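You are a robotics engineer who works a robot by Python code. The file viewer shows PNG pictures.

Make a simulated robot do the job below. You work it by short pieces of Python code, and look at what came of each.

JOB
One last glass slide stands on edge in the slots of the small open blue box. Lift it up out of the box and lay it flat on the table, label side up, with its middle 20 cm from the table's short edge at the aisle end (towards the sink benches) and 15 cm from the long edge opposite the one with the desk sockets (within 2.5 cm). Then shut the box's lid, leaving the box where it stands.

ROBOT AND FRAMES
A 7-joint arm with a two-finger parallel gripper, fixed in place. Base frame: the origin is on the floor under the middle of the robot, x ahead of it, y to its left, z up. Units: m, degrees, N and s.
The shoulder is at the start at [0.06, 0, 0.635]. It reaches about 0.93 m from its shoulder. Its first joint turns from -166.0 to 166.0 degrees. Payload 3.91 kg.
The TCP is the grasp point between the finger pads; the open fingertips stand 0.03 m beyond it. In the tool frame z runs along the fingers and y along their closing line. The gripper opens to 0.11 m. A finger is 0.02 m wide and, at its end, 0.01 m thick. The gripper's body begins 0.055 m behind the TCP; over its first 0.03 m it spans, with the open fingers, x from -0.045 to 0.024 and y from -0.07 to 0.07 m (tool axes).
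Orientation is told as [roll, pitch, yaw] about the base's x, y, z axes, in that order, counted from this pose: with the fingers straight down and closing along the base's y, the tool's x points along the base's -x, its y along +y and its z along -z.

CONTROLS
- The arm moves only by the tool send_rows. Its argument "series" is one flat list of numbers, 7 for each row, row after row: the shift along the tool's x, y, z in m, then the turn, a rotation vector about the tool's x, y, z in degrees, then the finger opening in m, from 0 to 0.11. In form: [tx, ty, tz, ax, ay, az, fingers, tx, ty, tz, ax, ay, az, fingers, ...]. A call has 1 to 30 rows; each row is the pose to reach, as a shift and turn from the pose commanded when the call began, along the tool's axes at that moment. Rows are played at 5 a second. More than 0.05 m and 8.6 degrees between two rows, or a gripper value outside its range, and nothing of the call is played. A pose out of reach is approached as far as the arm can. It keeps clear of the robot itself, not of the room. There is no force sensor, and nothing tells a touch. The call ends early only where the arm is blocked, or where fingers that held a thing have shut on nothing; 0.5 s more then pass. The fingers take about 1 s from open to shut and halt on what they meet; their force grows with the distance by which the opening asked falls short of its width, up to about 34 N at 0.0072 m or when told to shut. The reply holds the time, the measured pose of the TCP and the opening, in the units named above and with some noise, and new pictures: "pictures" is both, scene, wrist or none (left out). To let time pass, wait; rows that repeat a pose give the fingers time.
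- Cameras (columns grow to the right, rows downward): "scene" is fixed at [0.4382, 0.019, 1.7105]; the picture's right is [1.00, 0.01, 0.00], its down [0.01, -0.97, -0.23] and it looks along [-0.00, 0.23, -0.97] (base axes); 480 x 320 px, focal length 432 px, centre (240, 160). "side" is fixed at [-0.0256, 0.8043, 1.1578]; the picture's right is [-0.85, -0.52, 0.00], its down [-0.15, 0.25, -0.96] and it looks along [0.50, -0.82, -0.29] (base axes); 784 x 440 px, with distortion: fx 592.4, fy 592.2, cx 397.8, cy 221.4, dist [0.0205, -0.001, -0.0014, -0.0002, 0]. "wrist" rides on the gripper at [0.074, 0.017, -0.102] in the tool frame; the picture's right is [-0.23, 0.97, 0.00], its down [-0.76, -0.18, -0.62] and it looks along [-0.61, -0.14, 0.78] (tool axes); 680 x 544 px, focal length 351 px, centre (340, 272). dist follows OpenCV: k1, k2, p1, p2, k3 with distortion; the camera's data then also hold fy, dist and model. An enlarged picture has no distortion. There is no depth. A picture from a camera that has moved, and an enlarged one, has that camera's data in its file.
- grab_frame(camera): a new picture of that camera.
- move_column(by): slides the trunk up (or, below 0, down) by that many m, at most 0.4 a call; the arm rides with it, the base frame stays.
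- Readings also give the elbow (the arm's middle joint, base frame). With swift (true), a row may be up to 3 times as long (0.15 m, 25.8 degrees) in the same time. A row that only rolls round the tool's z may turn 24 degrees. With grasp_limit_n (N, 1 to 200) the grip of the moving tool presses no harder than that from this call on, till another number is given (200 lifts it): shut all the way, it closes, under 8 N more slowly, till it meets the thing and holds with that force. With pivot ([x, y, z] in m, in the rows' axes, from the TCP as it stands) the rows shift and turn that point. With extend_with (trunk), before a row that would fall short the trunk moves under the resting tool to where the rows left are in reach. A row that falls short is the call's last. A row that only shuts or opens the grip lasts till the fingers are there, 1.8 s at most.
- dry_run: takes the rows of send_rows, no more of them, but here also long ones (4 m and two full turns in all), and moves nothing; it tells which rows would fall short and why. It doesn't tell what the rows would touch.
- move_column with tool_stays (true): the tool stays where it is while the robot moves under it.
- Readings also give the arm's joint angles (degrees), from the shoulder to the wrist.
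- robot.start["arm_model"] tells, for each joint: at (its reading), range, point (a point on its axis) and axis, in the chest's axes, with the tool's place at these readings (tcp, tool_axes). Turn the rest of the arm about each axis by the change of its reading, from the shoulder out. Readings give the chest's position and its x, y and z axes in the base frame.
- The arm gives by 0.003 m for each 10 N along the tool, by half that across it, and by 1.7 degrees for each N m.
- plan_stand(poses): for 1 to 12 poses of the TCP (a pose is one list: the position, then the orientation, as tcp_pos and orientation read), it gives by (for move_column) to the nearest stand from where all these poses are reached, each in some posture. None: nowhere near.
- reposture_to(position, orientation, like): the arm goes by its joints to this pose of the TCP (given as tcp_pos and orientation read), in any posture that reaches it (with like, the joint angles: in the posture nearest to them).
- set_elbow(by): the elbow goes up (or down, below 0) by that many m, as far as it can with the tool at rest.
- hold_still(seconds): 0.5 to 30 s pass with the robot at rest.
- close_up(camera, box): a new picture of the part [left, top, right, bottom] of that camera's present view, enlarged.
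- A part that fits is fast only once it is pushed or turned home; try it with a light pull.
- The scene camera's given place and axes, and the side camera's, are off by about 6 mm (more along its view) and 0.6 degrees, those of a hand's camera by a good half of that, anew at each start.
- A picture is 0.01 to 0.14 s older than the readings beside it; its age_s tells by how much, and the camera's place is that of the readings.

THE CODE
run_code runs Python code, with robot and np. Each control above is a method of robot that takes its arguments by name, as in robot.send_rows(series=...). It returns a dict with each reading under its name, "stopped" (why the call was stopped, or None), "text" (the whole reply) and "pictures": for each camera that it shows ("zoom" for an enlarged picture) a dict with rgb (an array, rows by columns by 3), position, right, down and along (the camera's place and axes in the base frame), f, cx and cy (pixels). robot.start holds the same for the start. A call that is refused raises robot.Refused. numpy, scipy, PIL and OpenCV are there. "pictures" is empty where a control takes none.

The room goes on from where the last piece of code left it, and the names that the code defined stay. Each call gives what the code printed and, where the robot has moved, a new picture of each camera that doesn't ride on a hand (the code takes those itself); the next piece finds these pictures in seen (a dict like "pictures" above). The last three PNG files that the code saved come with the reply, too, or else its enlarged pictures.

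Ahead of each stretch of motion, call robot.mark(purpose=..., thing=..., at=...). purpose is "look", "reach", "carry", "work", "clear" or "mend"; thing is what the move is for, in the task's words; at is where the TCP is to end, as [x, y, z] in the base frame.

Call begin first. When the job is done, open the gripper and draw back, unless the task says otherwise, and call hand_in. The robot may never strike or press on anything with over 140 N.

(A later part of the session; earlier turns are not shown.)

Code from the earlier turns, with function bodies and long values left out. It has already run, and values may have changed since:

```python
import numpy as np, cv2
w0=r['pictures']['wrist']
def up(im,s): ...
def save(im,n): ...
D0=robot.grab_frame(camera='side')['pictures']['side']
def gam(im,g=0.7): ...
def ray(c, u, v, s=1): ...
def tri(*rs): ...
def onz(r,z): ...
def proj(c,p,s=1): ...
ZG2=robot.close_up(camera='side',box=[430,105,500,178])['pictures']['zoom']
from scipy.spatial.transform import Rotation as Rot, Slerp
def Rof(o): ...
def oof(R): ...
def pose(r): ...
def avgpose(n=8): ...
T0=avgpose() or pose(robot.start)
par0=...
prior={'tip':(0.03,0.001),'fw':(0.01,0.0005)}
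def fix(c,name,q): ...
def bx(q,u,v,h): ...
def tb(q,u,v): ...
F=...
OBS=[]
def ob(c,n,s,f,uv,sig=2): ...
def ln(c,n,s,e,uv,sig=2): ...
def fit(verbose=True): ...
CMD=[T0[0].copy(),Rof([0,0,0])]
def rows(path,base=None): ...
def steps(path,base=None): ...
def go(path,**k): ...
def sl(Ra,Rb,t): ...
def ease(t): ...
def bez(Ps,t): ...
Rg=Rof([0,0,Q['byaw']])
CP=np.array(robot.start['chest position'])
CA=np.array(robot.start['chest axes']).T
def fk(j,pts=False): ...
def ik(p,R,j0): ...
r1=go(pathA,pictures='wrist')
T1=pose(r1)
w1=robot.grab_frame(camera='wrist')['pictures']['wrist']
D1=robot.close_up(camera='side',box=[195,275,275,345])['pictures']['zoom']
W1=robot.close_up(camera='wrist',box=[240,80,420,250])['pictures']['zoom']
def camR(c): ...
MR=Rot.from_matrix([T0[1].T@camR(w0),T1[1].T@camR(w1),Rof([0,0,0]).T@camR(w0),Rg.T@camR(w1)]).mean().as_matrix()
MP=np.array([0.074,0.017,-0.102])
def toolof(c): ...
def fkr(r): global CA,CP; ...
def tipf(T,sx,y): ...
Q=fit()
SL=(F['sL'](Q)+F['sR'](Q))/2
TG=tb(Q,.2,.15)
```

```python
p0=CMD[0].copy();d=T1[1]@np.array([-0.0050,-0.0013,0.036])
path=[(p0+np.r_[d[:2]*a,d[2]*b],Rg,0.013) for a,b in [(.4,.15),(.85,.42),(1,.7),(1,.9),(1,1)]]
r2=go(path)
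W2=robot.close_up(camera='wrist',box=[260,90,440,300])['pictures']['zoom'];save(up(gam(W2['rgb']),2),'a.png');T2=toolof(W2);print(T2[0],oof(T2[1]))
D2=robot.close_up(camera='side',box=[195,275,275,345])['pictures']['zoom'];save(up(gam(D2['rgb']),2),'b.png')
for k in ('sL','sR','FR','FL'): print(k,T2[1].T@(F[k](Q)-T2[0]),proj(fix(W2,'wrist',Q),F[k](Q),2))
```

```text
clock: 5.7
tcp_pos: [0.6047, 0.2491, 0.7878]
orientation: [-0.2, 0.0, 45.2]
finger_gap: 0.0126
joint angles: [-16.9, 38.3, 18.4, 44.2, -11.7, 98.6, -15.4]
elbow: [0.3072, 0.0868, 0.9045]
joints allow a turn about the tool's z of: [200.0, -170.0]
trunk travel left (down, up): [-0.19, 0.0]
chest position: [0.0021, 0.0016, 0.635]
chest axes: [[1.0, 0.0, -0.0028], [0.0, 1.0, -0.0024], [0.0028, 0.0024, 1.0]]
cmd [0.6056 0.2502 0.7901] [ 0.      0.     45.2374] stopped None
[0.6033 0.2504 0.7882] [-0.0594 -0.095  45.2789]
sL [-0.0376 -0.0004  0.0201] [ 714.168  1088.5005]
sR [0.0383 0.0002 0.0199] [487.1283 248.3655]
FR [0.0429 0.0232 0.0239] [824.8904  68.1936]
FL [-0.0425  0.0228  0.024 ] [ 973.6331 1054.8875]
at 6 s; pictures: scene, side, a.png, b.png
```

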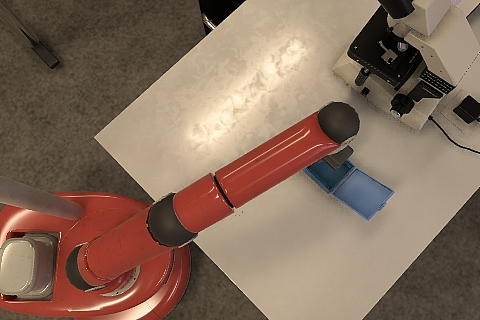

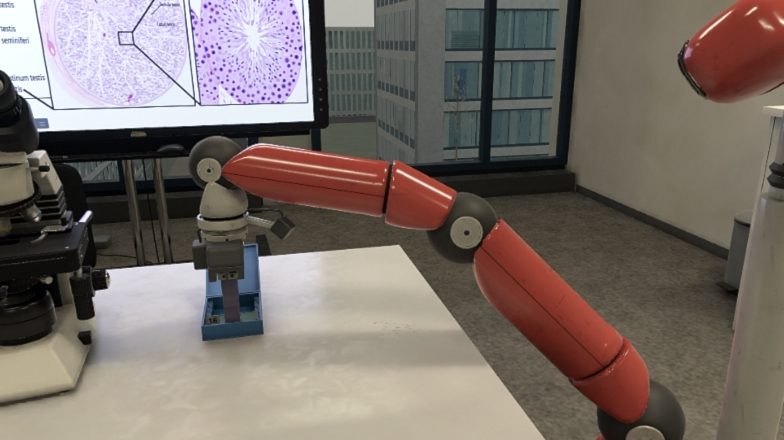

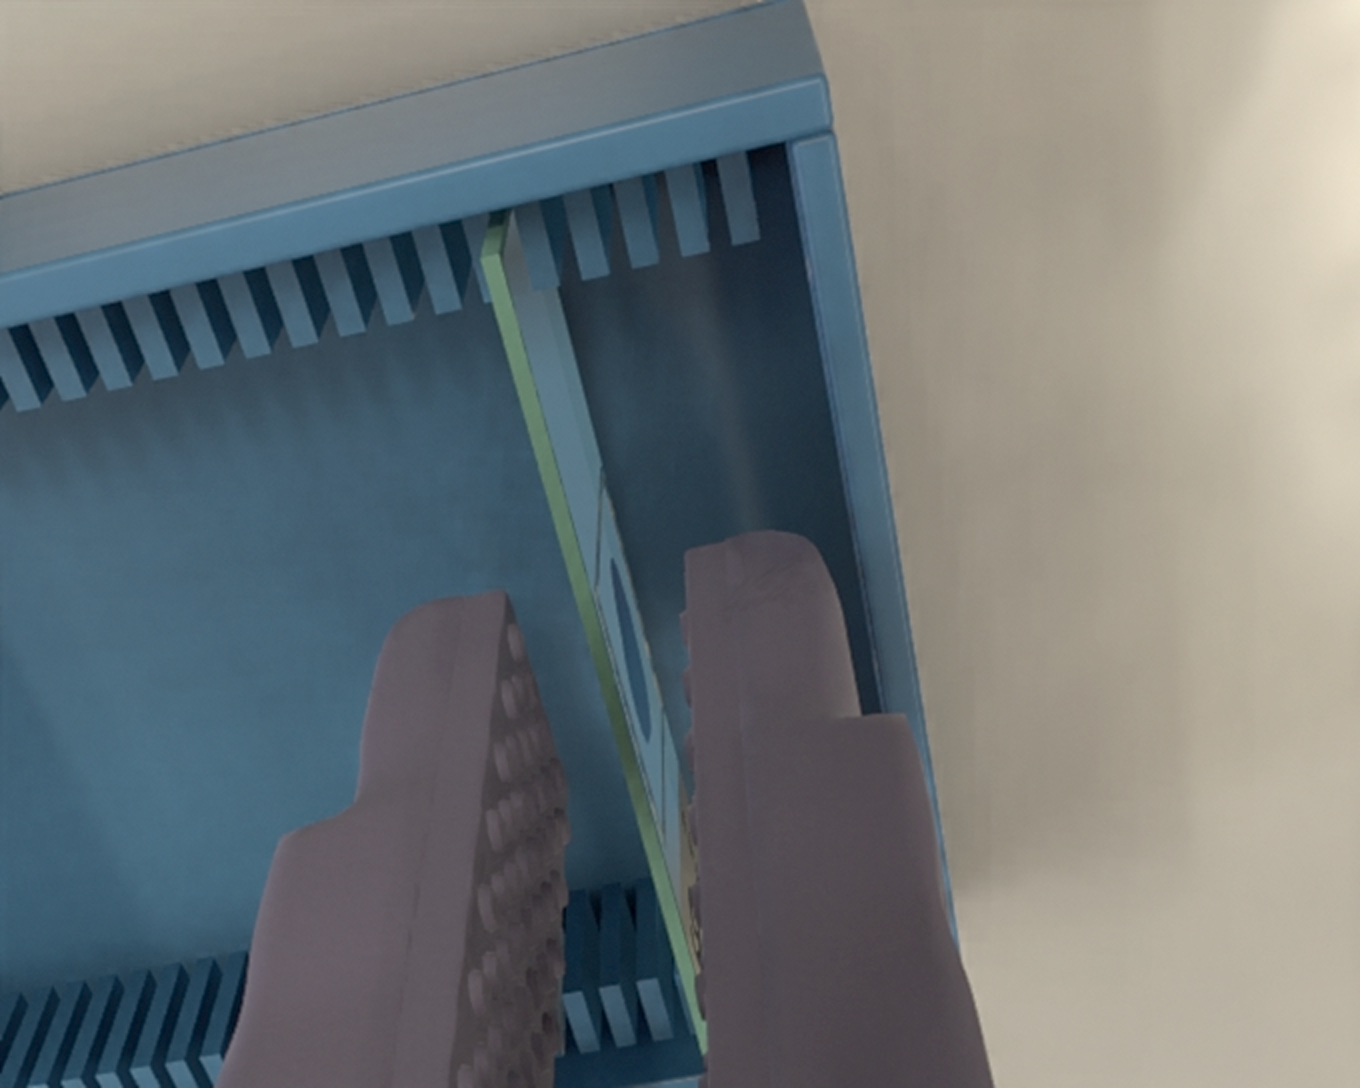

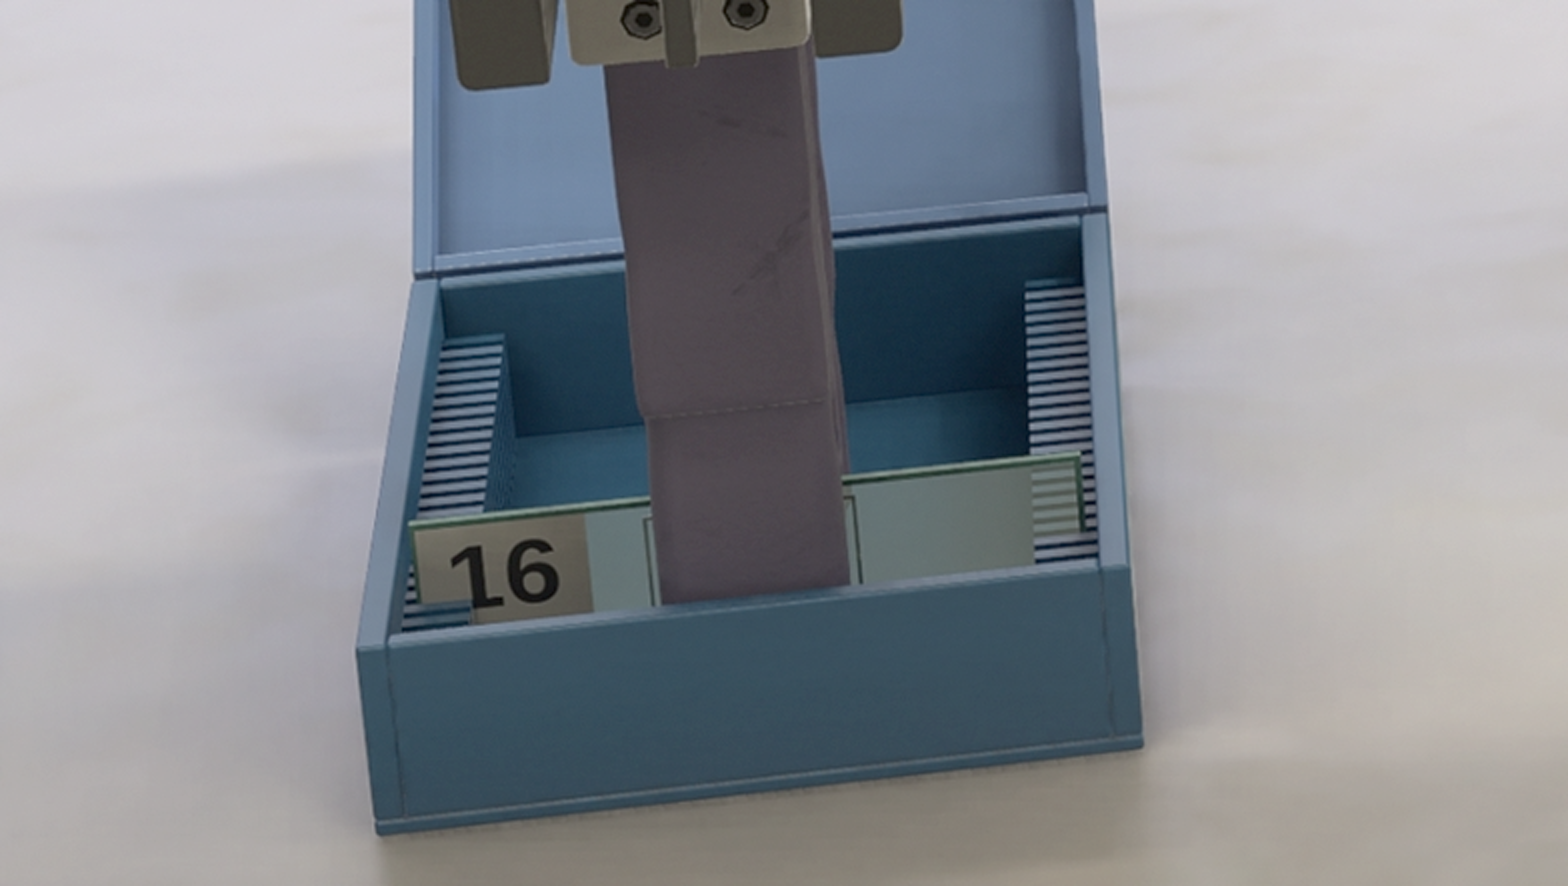

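```python
r3=go([(CMD[0].copy(),Rg,0.0)],grasp_limit_n=7.5)
W3=robot.close_up(camera='wrist',box=[260,90,440,300])['pictures']['zoom'];save(up(gam(W3['rgb']),2),'a.png');T3=toolof(W3);print(T3[0],oof(T3[1]))
```

```text
clock: 6.5
tcp_pos: [0.6053, 0.2487, 0.7899]
orientation: [0.0, 0.0, 45.1]
finger_gap: 0.0001
joint angles: [-16.8, 38.4, 18.5, 43.9, -11.5, 98.8, -15.4]
elbow: [0.3072, 0.0868, 0.9045]
joints allow a turn about the tool's z of: [200.0, -170.0]
trunk travel left (down, up): [-0.19, 0.0]
chest position: [0.0021, 0.0016, 0.635]
chest axes: [[1.0, 0.0, -0.0028], [0.0, 1.0, -0.0023], [0.0028, 0.0023, 1.0]]
cmd [0.6056 0.2502 0.7901] [ 0.      0.     45.2374] stopped None
[0.6033 0.2499 0.7893] [ 0.08   -0.0993 45.2267]
at 7 s; pictures: scene, side, a.png
```

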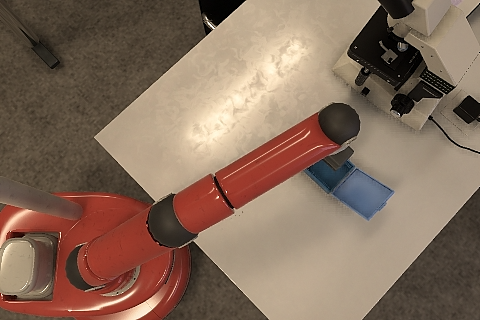

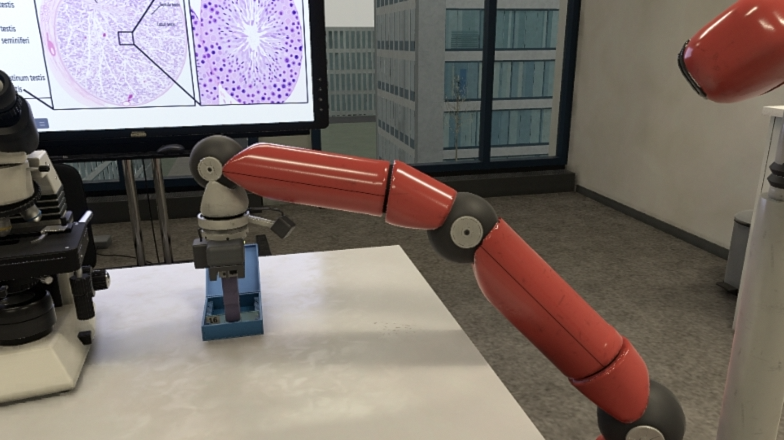

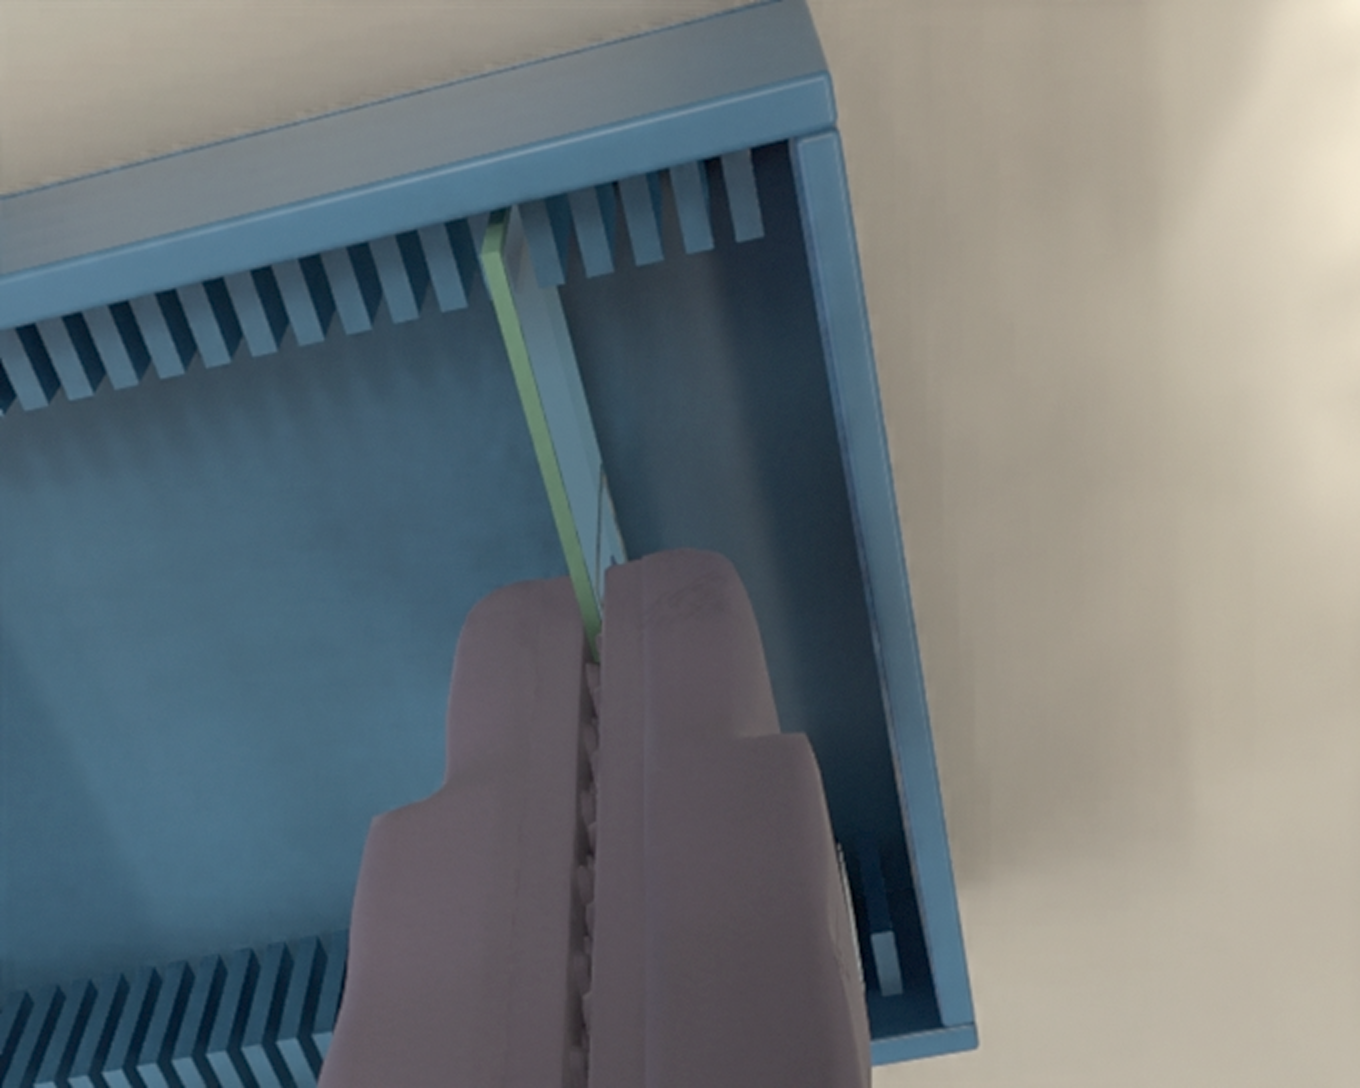

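```python
Rp=Rof([48,0,45])
robot.mark(purpose='carry',thing='glass slide',at=[float(x) for x in TG+np.array([-.707,.707,0])*.0125-Rp[:,2]*0.046])
p0=CMD[0].copy()
r4=go([(p0+[0,0,h],Rg,0.0) for h in (.003,.008,.015,.023,.031,.037)])
W4=robot.close_up(camera='wrist',box=[260,90,440,300])['pictures']['zoom'];save(up(gam(W4['rgb']),2),'a.png');T4=toolof(W4);print(T4[0],oof(T4[1]))
D4=robot.close_up(camera='side',box=[195,275,275,345])['pictures']['zoom'];save(up(gam(D4['rgb']),2),'b.png')
```

```text
clock: 8.1
tcp_pos: [0.6051, 0.2493, 0.8251]
orientation: [0.0, 0.1, 45.1]
finger_gap: 0.0001
joint angles: [-19.4, 43.0, 17.8, 28.7, -12.8, 109.0, -16.7]
elbow: [0.3227, 0.1087, 0.8824]
joints allow a turn about the tool's z of: [190.0, -160.0]
trunk travel left (down, up): [-0.19, 0.0]
chest position: [0.0022, 0.0017, 0.635]
chest axes: [[1.0, 0.0, -0.003], [0.0, 1.0, -0.0026], [0.003, 0.0026, 1.0]]
cmd [0.6056 0.2502 0.8271] [ 0.      0.     45.2374] stopped None
[0.6041 0.2503 0.8246] [ 0.071  -0.0871 45.2254]
at 8 s; pictures: scene, side, a.png, b.png
```

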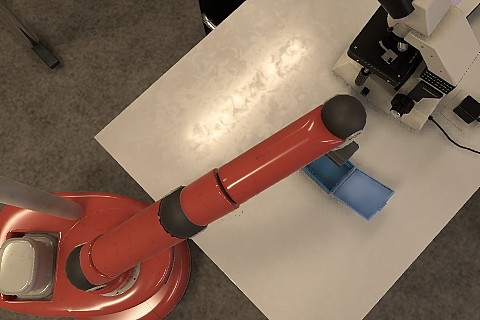

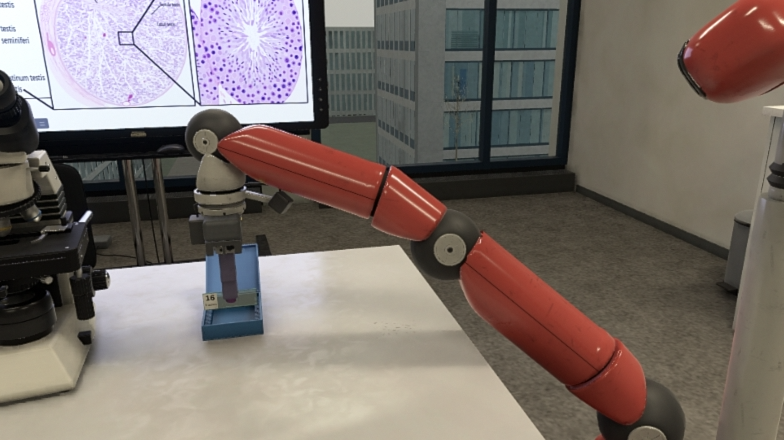

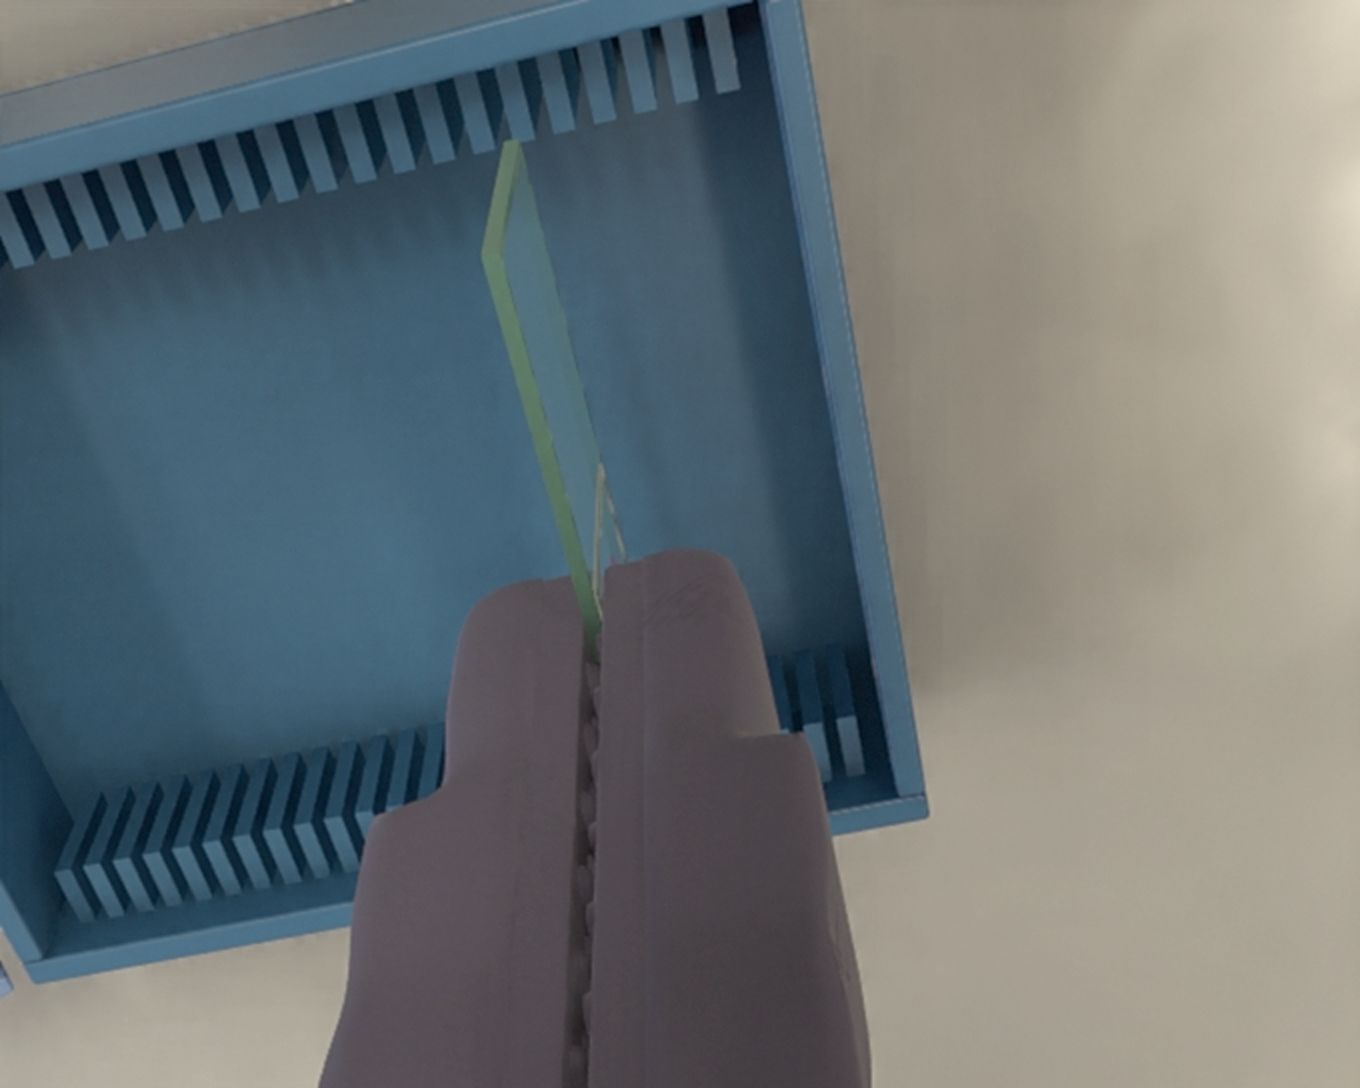

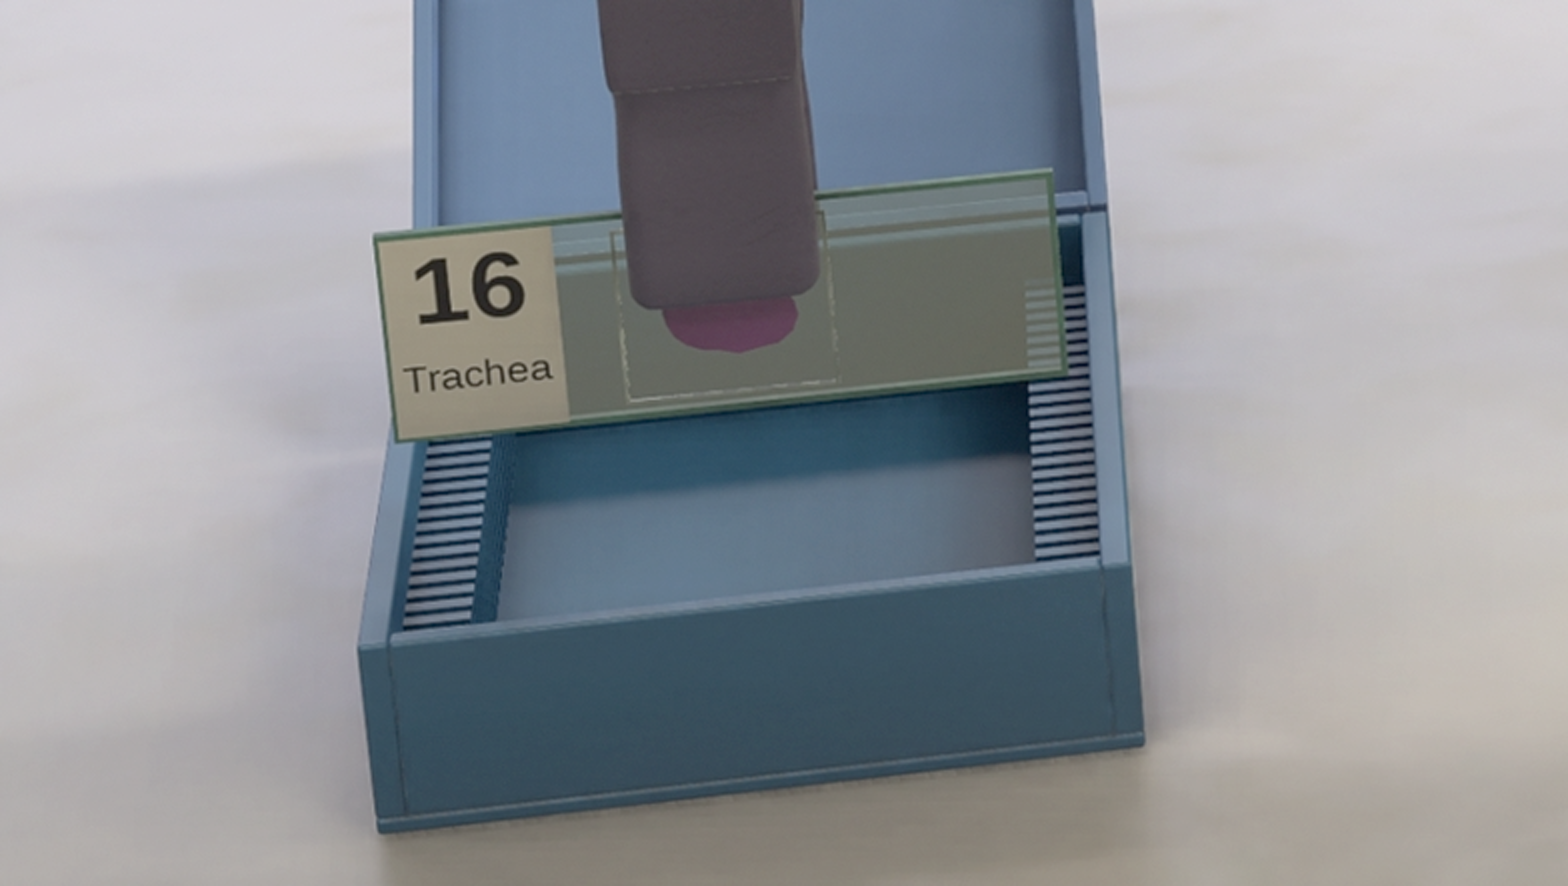

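```python
def ontool(r,T,ax=1,val=0.):
    o,d=r;o=T[1].T@(o-T[0]);d=T[1].T@d;return o+d*(val-o[ax])/d[ax]
df=fix(D4,'side',Q)
for uv in [(373,235),(1053,170),(395,442),(1068,375)]: print(ontool(ray(df,*uv,2),T4))
for a,b in [((490,256),(1053,170)),((512,141),(1068,374))]:
    p,e=tri(ray(fix(W4,'wrist',Q),*a,2),ray(df,*b,2));print(T4[1].T@(p-T4[0]),e)
U=np.array([1,1,0])/2**.5;V=np.array([1,-1,0])/2**.5;Z=np.array([0,0,1.])
FOOT=np.array([0,0,0.046])
f0=CMD[0]+CMD[1]@FOOT; fT=TG-0.013*V
N=15
pathC=[]
for i in range(1,N+1):
    t=ease(i/N)*.8+.2*i/N
    R=sl(CMD[1],Rp,ease(np.clip((i-2)/(N-4),0,1)))
    f=bez([f0,f0+[-.09,.03,.03],fT+[.03,-.01,.07],fT+[0,0,.009]],t)
    pathC.append((f-R@FOOT,R,0.))
print(steps(pathC))
t=robot.dry_run(series=rows(pathC))['text'];print(t)
if t.startswith('every'):
    r5=go(pathC)
    W5=robot.close_up(camera='wrist',box=[260,90,440,300])['pictures']['zoom'];save(up(gam(W5['rgb']),2),'a.png');T5=toolof(W5);print(T5[0],oof(T5[1]))
    u,v=proj(D0,fT);D5=robot.close_up(camera='side',box=[int(u-60),int(v-60),int(u+60),min(440,int(v+20))])['pictures']['zoom'];save(up(D5['rgb'],2),'b.png')
```

```text
[-0.0377  0.      0.0201]
[ 0.0384 -0.      0.0202]
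[-0.0377  0.      0.0461]
[0.0382 0.     0.0464]
[0.0381 0.0003 0.02  ] [0.0003172554470699778, 0.0003172554470699945]
[0.038  0.0003 0.0461] [0.00023182655346417838, 0.00023182655346417458]
[(0.0071, 0.0), (0.0132, 0.0), (0.0183, 1.1), (0.0224, 3.1), (0.0258, 4.6), (0.0283, 5.7), (0.0295, 6.3), (0.0293, 6.5), (0.0276, 6.3), (0.0248, 5.7), (0.0212, 4.6), (0.0173, 3.1), (0.0131, 1.1), (0.0089, 0.0), (0.0049, 0.0)]
every row is in reach
clock: 11.5
tcp_pos: [0.3444, 0.3195, 0.7795]
orientation: [48.1, -0.1, 44.9]
finger_gap: 0.0001
joint angles: [-2.5, 11.5, 29.9, 99.2, 41.2, 85.0, -21.6]
elbow: [0.1651, 0.023, 0.9933]
joints allow a turn about the tool's z of: [190.0, -240.0]
trunk travel left (down, up): [-0.19, 0.0]
chest position: [0.0004, 0.0014, 0.6351]
chest axes: [[1.0, 0.0, -0.0015], [0.0, 1.0, -0.0021], [0.0015, 0.0021, 1.0]]
cmd [0.3445 0.321  0.7806] [48.  0. 45.] stopped None
[0.3432 0.3216 0.7803] [48.3203 -0.1287 44.8067]
at 12 s; pictures: scene, side, a.png, b.png
```

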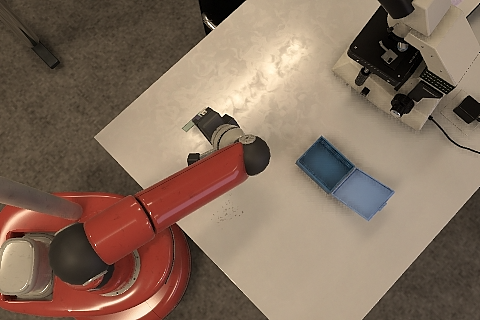

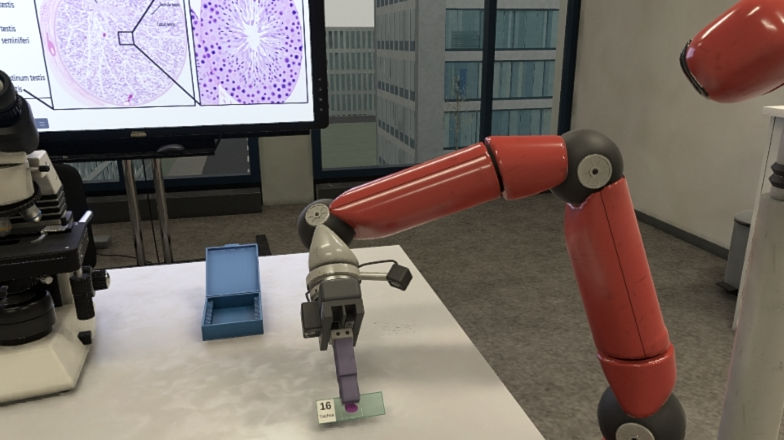

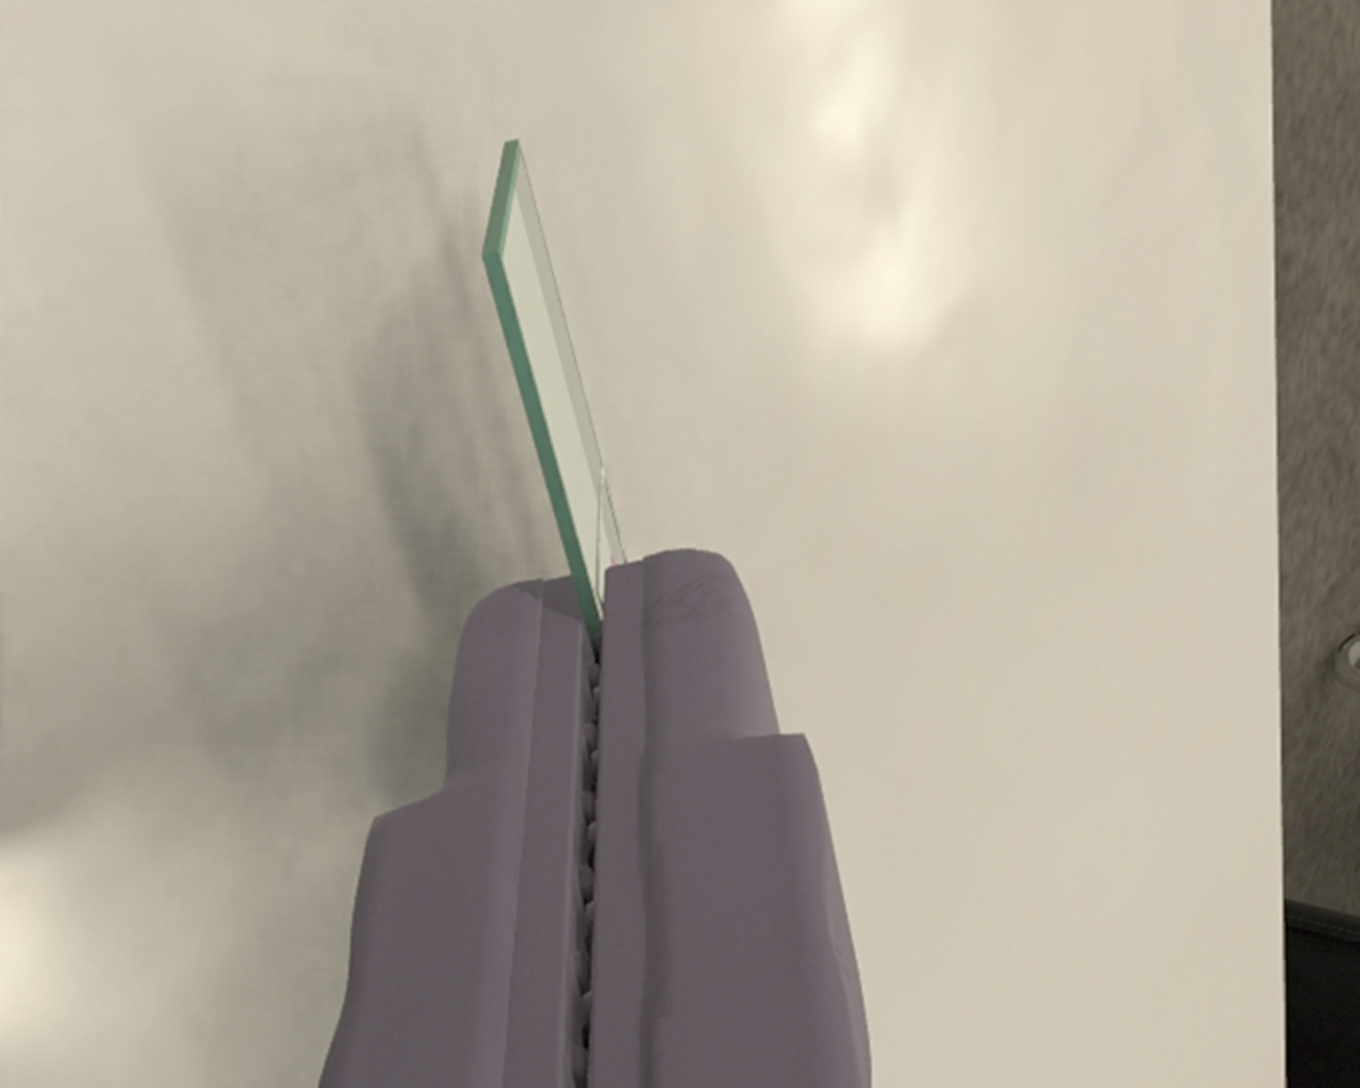

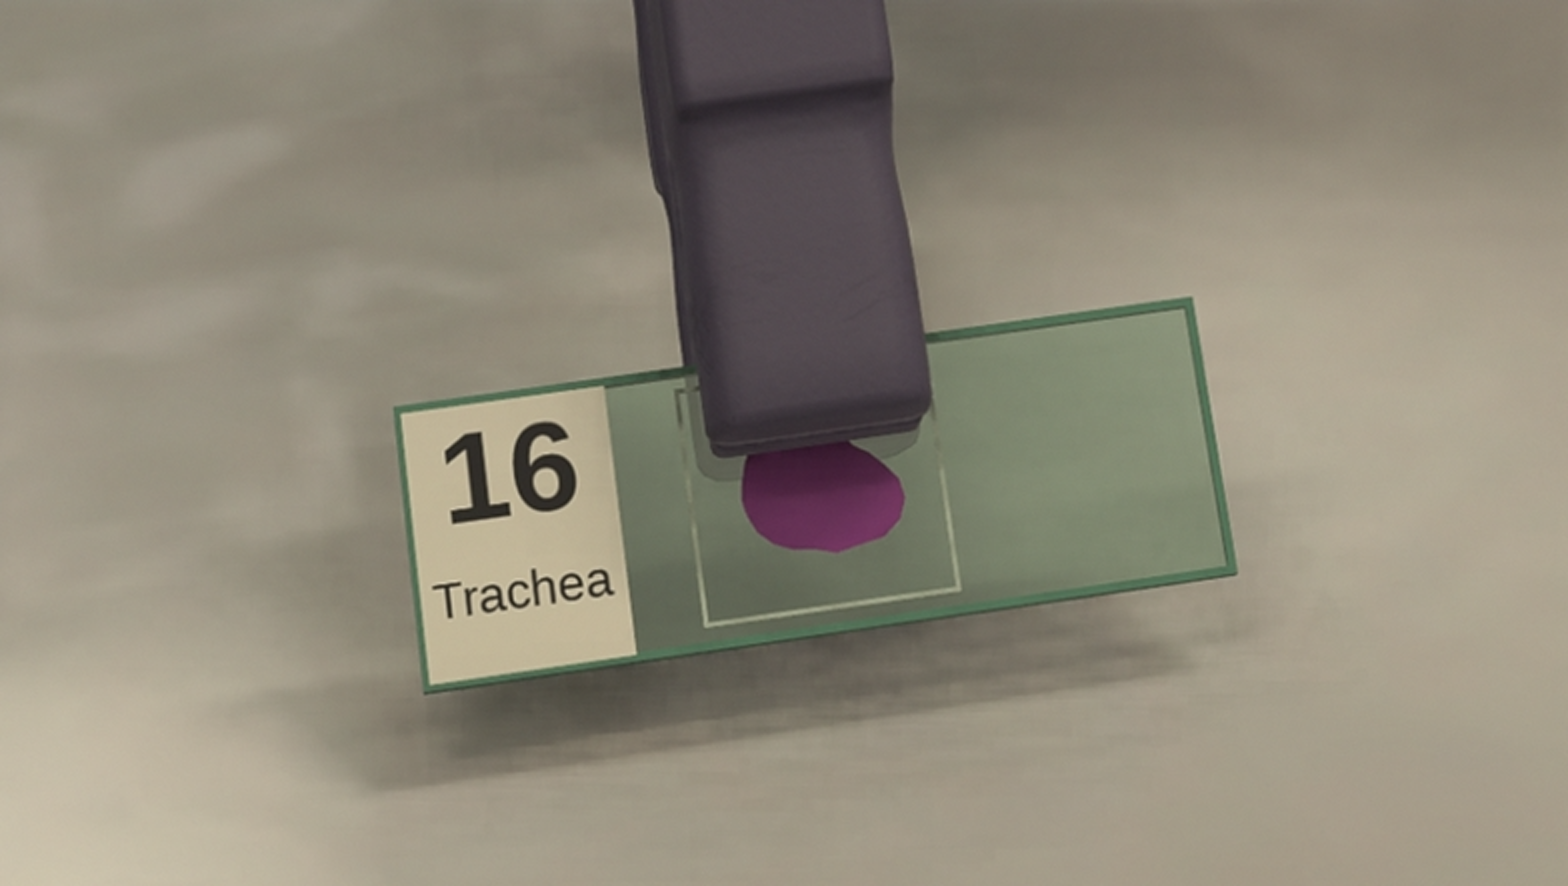

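```python
S5=robot.close_up(camera='scene',box=[160,95,240,149])['pictures']['zoom'];save(up(S5['rgb'],3),'a.png')
w5=robot.grab_frame(camera='wrist')['pictures']['wrist'];save(up(w5['rgb'],2),'b.png')
par0.update(gx=0.0002,gz=0.0201,gy=0.);prior['gy']=(0,0.0002);prior['sl']=(0.076,0.0001)
def sc(T,sx,b,y=0.): return lambda q:T[0]+T[1]@np.array([q['gx']+sx*0.038,q['gy']+y,q['gz']+0.026*b])
ob(D4,'side',2,sc(T4,-1,0),(374,234),3);ob(D4,'side',2,sc(T4,1,0),(1053,170),3);ob(D4,'side',2,sc(T4,-1,1,.0005),(395,442),3);ob(D4,'side',2,sc(T4,1,1,.0005),(1068,375),3)
ob(W4,'wrist',2,sc(T4,1,0),(490,256),3);ob(W4,'wrist',2,sc(T4,1,1),(512,141),3)
ob(D5,'side',2,sc(T5,-1,0,.0005),(393,407),5);ob(D5,'side',2,sc(T5,1,0,.0005),(1193,297),5);ob(D5,'side',2,sc(T5,-1,1),(424,694),5);ob(D5,'side',2,sc(T5,1,1),(1237,574),5)
ob(W2,'wrist',2,'FR',(826,73),5);ob(W2,'wrist',2,'sR',(489,257),5)
ln(W5,'wrist',2,'l1',(1271,0),6);ln(W5,'wrist',2,'l1',(1286,1088),6)
Q=fit()
print(sc(T5,0,1)(Q),sc(T5,1,1)(Q),sc(T5,-1,1)(Q),tb(Q,.2,.15-.013))
print(fkr(r5)[0],oof(fkr(r5)[1]))
```

```text
zt=0.7407±0.0008; bx=0.5871±0.0003; by=0.2664±0.0002; byaw=44.9610±0.0814; W=0.0853±0.0002; L=0.1032±0.0002; H=0.0233±0.0002; cx=0.0824±0.0008; cy=0.3007±0.0008; tyaw=44.9792±0.0725; TW=0.7178±0.0012; tip=0.0301±0.0008; fw=0.0098±0.0002; sv=0.0232±0.0003; sz=0.0273±0.0002; su=0.0000±0.0001; sl=0.0760±0.0001; sv2=0.0230±0.0002; scene0=-0.0009±0.0029; scene1=0.0029±0.0031; scene2=-0.0129±0.0011; scene3=-0.0011±0.1766; scene4=-0.3969±0.1645; scene5=0.5356±0.0788; side0=-0.0060±0.0009; side1=0.0014±0.0012; side2=0.0001±0.0008; side3=-0.2231±0.0587; side4=0.2765±0.0555; side5=0.2509±0.0406; wrist0=0.0012±0.0003; wrist1=-0.0022±0.0006; wrist2=0.0030±0.0007; wrist3=-0.4016±0.1064; wrist4=-0.0396±0.0842; wrist5=-0.0444±0.0787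; Ax=0.4345±0.0003; Ay=0.1225±0.0003; Bx=0.4276±0.0003; By=0.1147±0.0004; Cx=0.3691±0.0003; Cy=0.1168±0.0004; Dx=0.4033±0.0003; Dy=0.1483±0.0004; Ex=0.3893±0.0003; Ey=0.1342±0.0004; pad=0.0009±0.0002; gx=-0.0000±0.0003; gz=0.0205±0.0008; gy=0.0000±0.0001
lines [ 0.6501 -0.1116  0.6685  0.5511 -1.7173 -1.1222 -0.8536 -0.7511  1.9239  1.0253 -0.2532 -0.8151 -0.976 ] cost 33.14242044564548
[0.3188 0.3463 0.7495] [0.2918 0.3195 0.7494] [0.3458 0.3731 0.7495] [0.3208 0.3452 0.7407]
[0.342  0.3192 0.7807] [48.0535 -0.1604 44.8635]
at 12 s; pictures: a.png, b.png
```

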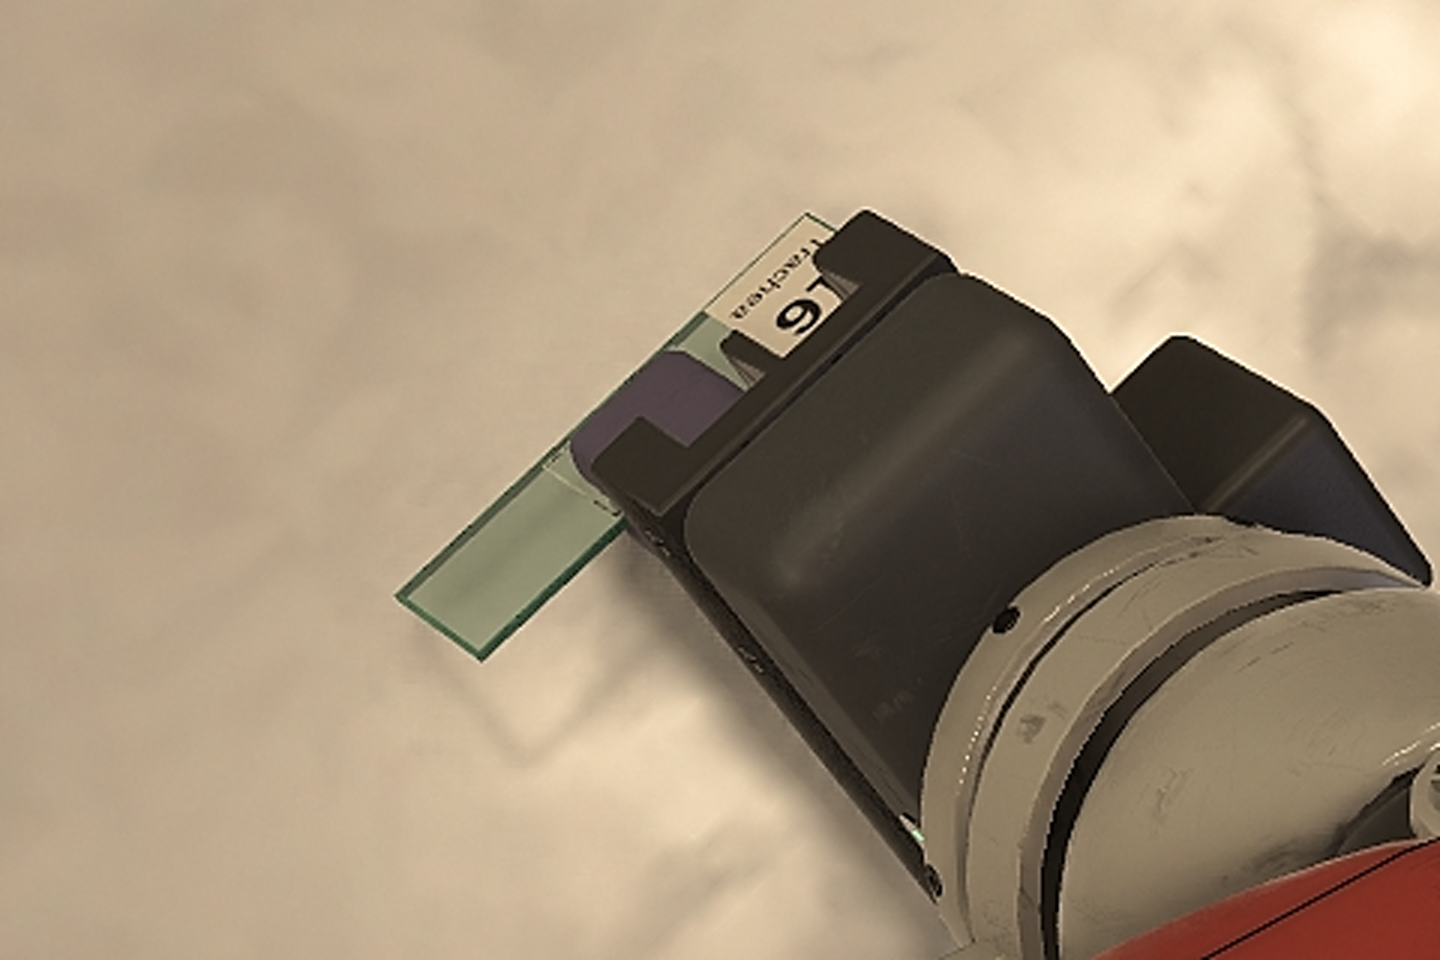

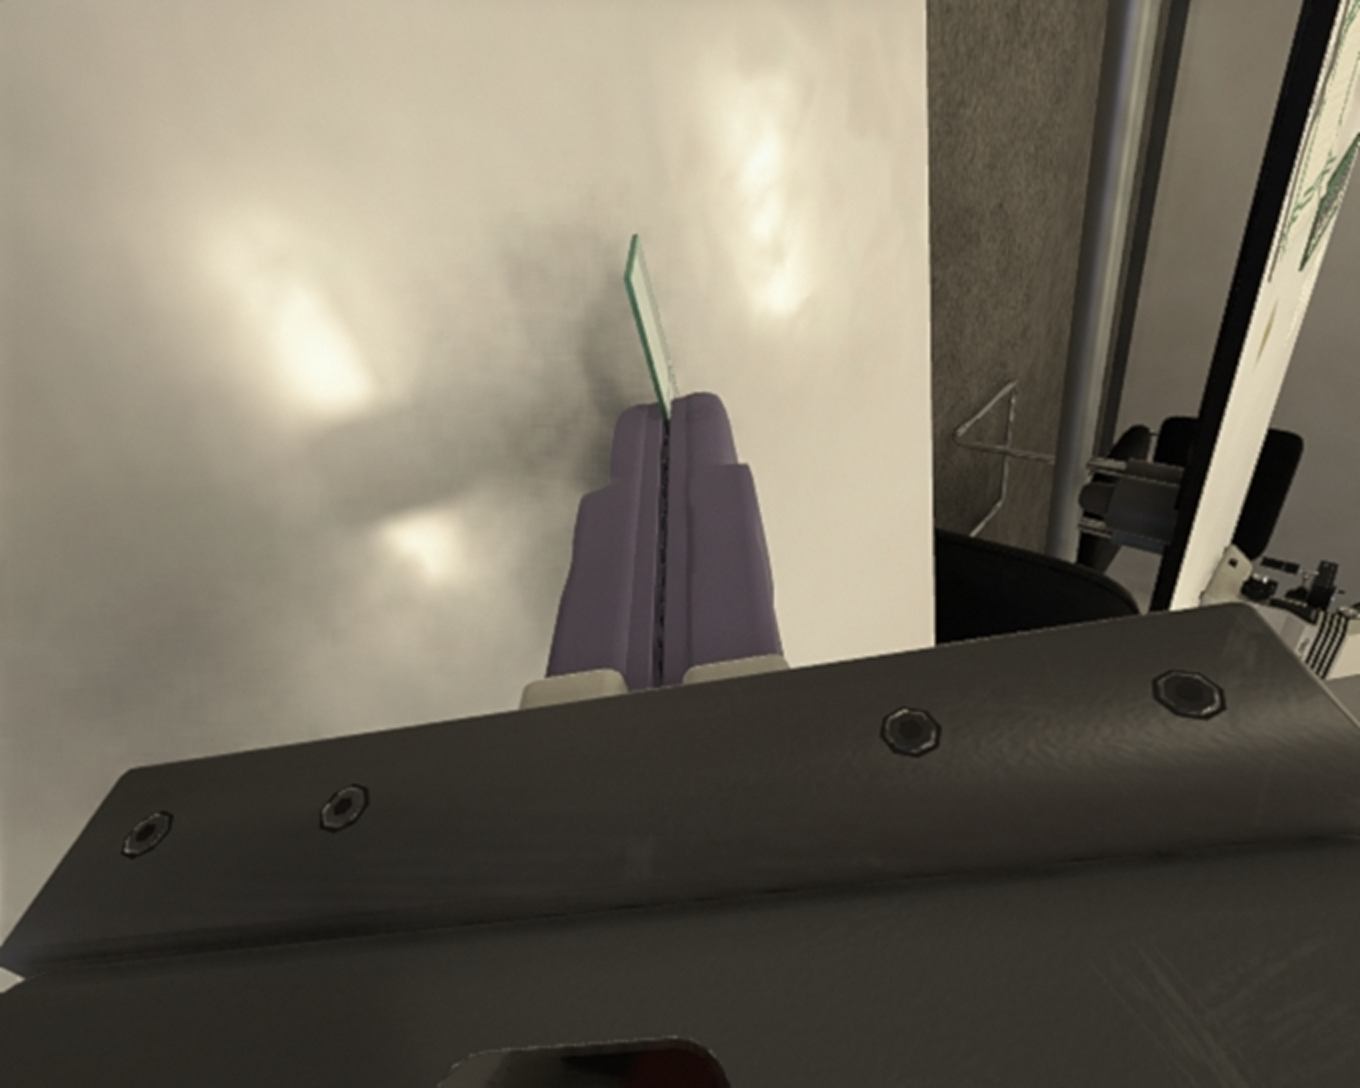

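```python
ob(S5,'scene',3,sc(T5,1,1),(394,597),3);ob(S5,'scene',3,sc(T5,1,0),(482,661),3);ob(S5,'scene',3,sc(T5,-1,1),(807,212),3)
Q=fit();h=sc(T5,0,1,-.0005)(Q)[2]-Q['zt'];print(h)
p0=CMD[0].copy();d=np.array([0.001,-0.001,-min(h-0.0005,0.008)])
r6=go([(p0+d*a,Rp,0.) for a in (.4,.72,.92,1)])
W6=robot.close_up(camera='wrist',box=[260,90,440,300])['pictures']['zoom'];save(up(W6['rgb'],2),'a.png');T6=toolof(W6);print(T6[0],oof(T6[1]),sc(T6,0,1,-.0005)(Q))
D6=robot.close_up(camera='side',box=[int(u-60),int(v-60),int(u+60),min(440,int(v+20))])['pictures']['zoom'];save(up(D6['rgb'],2),'b.png')
S6=robot.close_up(camera='scene',box=[160,95,240,149])['pictures']['zoom'];save(up(S6['rgb'],3),'c.png')
```

```text
zt=0.7412±0.0006; bx=0.5870±0.0002; by=0.2663±0.0002; byaw=44.9062±0.0777; W=0.0853±0.0002; L=0.1032±0.0002; H=0.0232±0.0002; cx=0.0828±0.0008; cy=0.3018±0.0007; tyaw=44.8921±0.0627; TW=0.7176±0.0012; tip=0.0299±0.0006; fw=0.0098±0.0002; sv=0.0232±0.0003; sz=0.0273±0.0002; su=0.0000±0.0001; sl=0.0760±0.0001; sv2=0.0230±0.0002; scene0=-0.0010±0.0028; scene1=0.0023±0.0030; scene2=-0.0126±0.0009; scene3=-0.0089±0.1694; scene4=-0.3854±0.1625; scene5=0.6695±0.0522; side0=-0.0059±0.0009; side1=0.0015±0.0010; side2=0.0007±0.0008; side3=-0.2054±0.0568; side4=0.2765±0.0547; side5=0.2924±0.0362; wrist0=0.0010±0.0002; wrist1=-0.0019±0.0004; wrist2=0.0026±0.0006; wrist3=-0.3668±0.1054; wrist4=0.0039±0.0806; wrist5=-0.0035±0.0766; Ax=0.4343±0.0003; Ay=0.1229±0.0003; Bx=0.4273±0.0003; By=0.1151±0.0003; Cx=0.3689±0.0003; Cy=0.1174±0.0003; Dx=0.4031±0.0003; Dy=0.1488±0.0003; Ex=0.3891±0.0003; Ey=0.1347±0.0003; pad=0.0009±0.0002; gx=0.0001±0.0003; gz=0.0200±0.0006; gy=-0.0000±0.0001
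32 wrist FR [935.  97.] [-0.3905  6.2806]
lines [ 0.8833  0.1008  0.4742  0.5353 -1.3517 -1.1316 -0.584  -0.7236  2.2125  0.9651 -0.0223 -0.4624 -0.8017] cost 36.75433627606546
0.008094700176341063
clock: 12.6
tcp_pos: [0.3433, 0.3189, 0.7719]
orientation: [48.1, -0.1, 44.7]
finger_gap: 0.0001
joint angles: [-2.5, 11.9, 29.9, 100.0, 41.1, 84.1, -22.3]
elbow: [0.1669, 0.0232, 0.9953]
joints allow a turn about the tool's z of: [190.0, -240.0]
trunk travel left (down, up): [-0.19, 0.0]
chest position: [0.0003, 0.0014, 0.6351]
chest axes: [[1.0, 0.0, -0.0015], [0.0, 1.0, -0.0021], [0.0015, 0.0021, 1.0]]
cmd [0.3455 0.32   0.773 ] [48.  0. 45.] stopped None
[0.3439 0.3206 0.7731] [48.2262 -0.2395 44.7938] [0.32   0.3447 0.742 ]
at 13 s; pictures: scene, side, a.png, b.png, c.png
```

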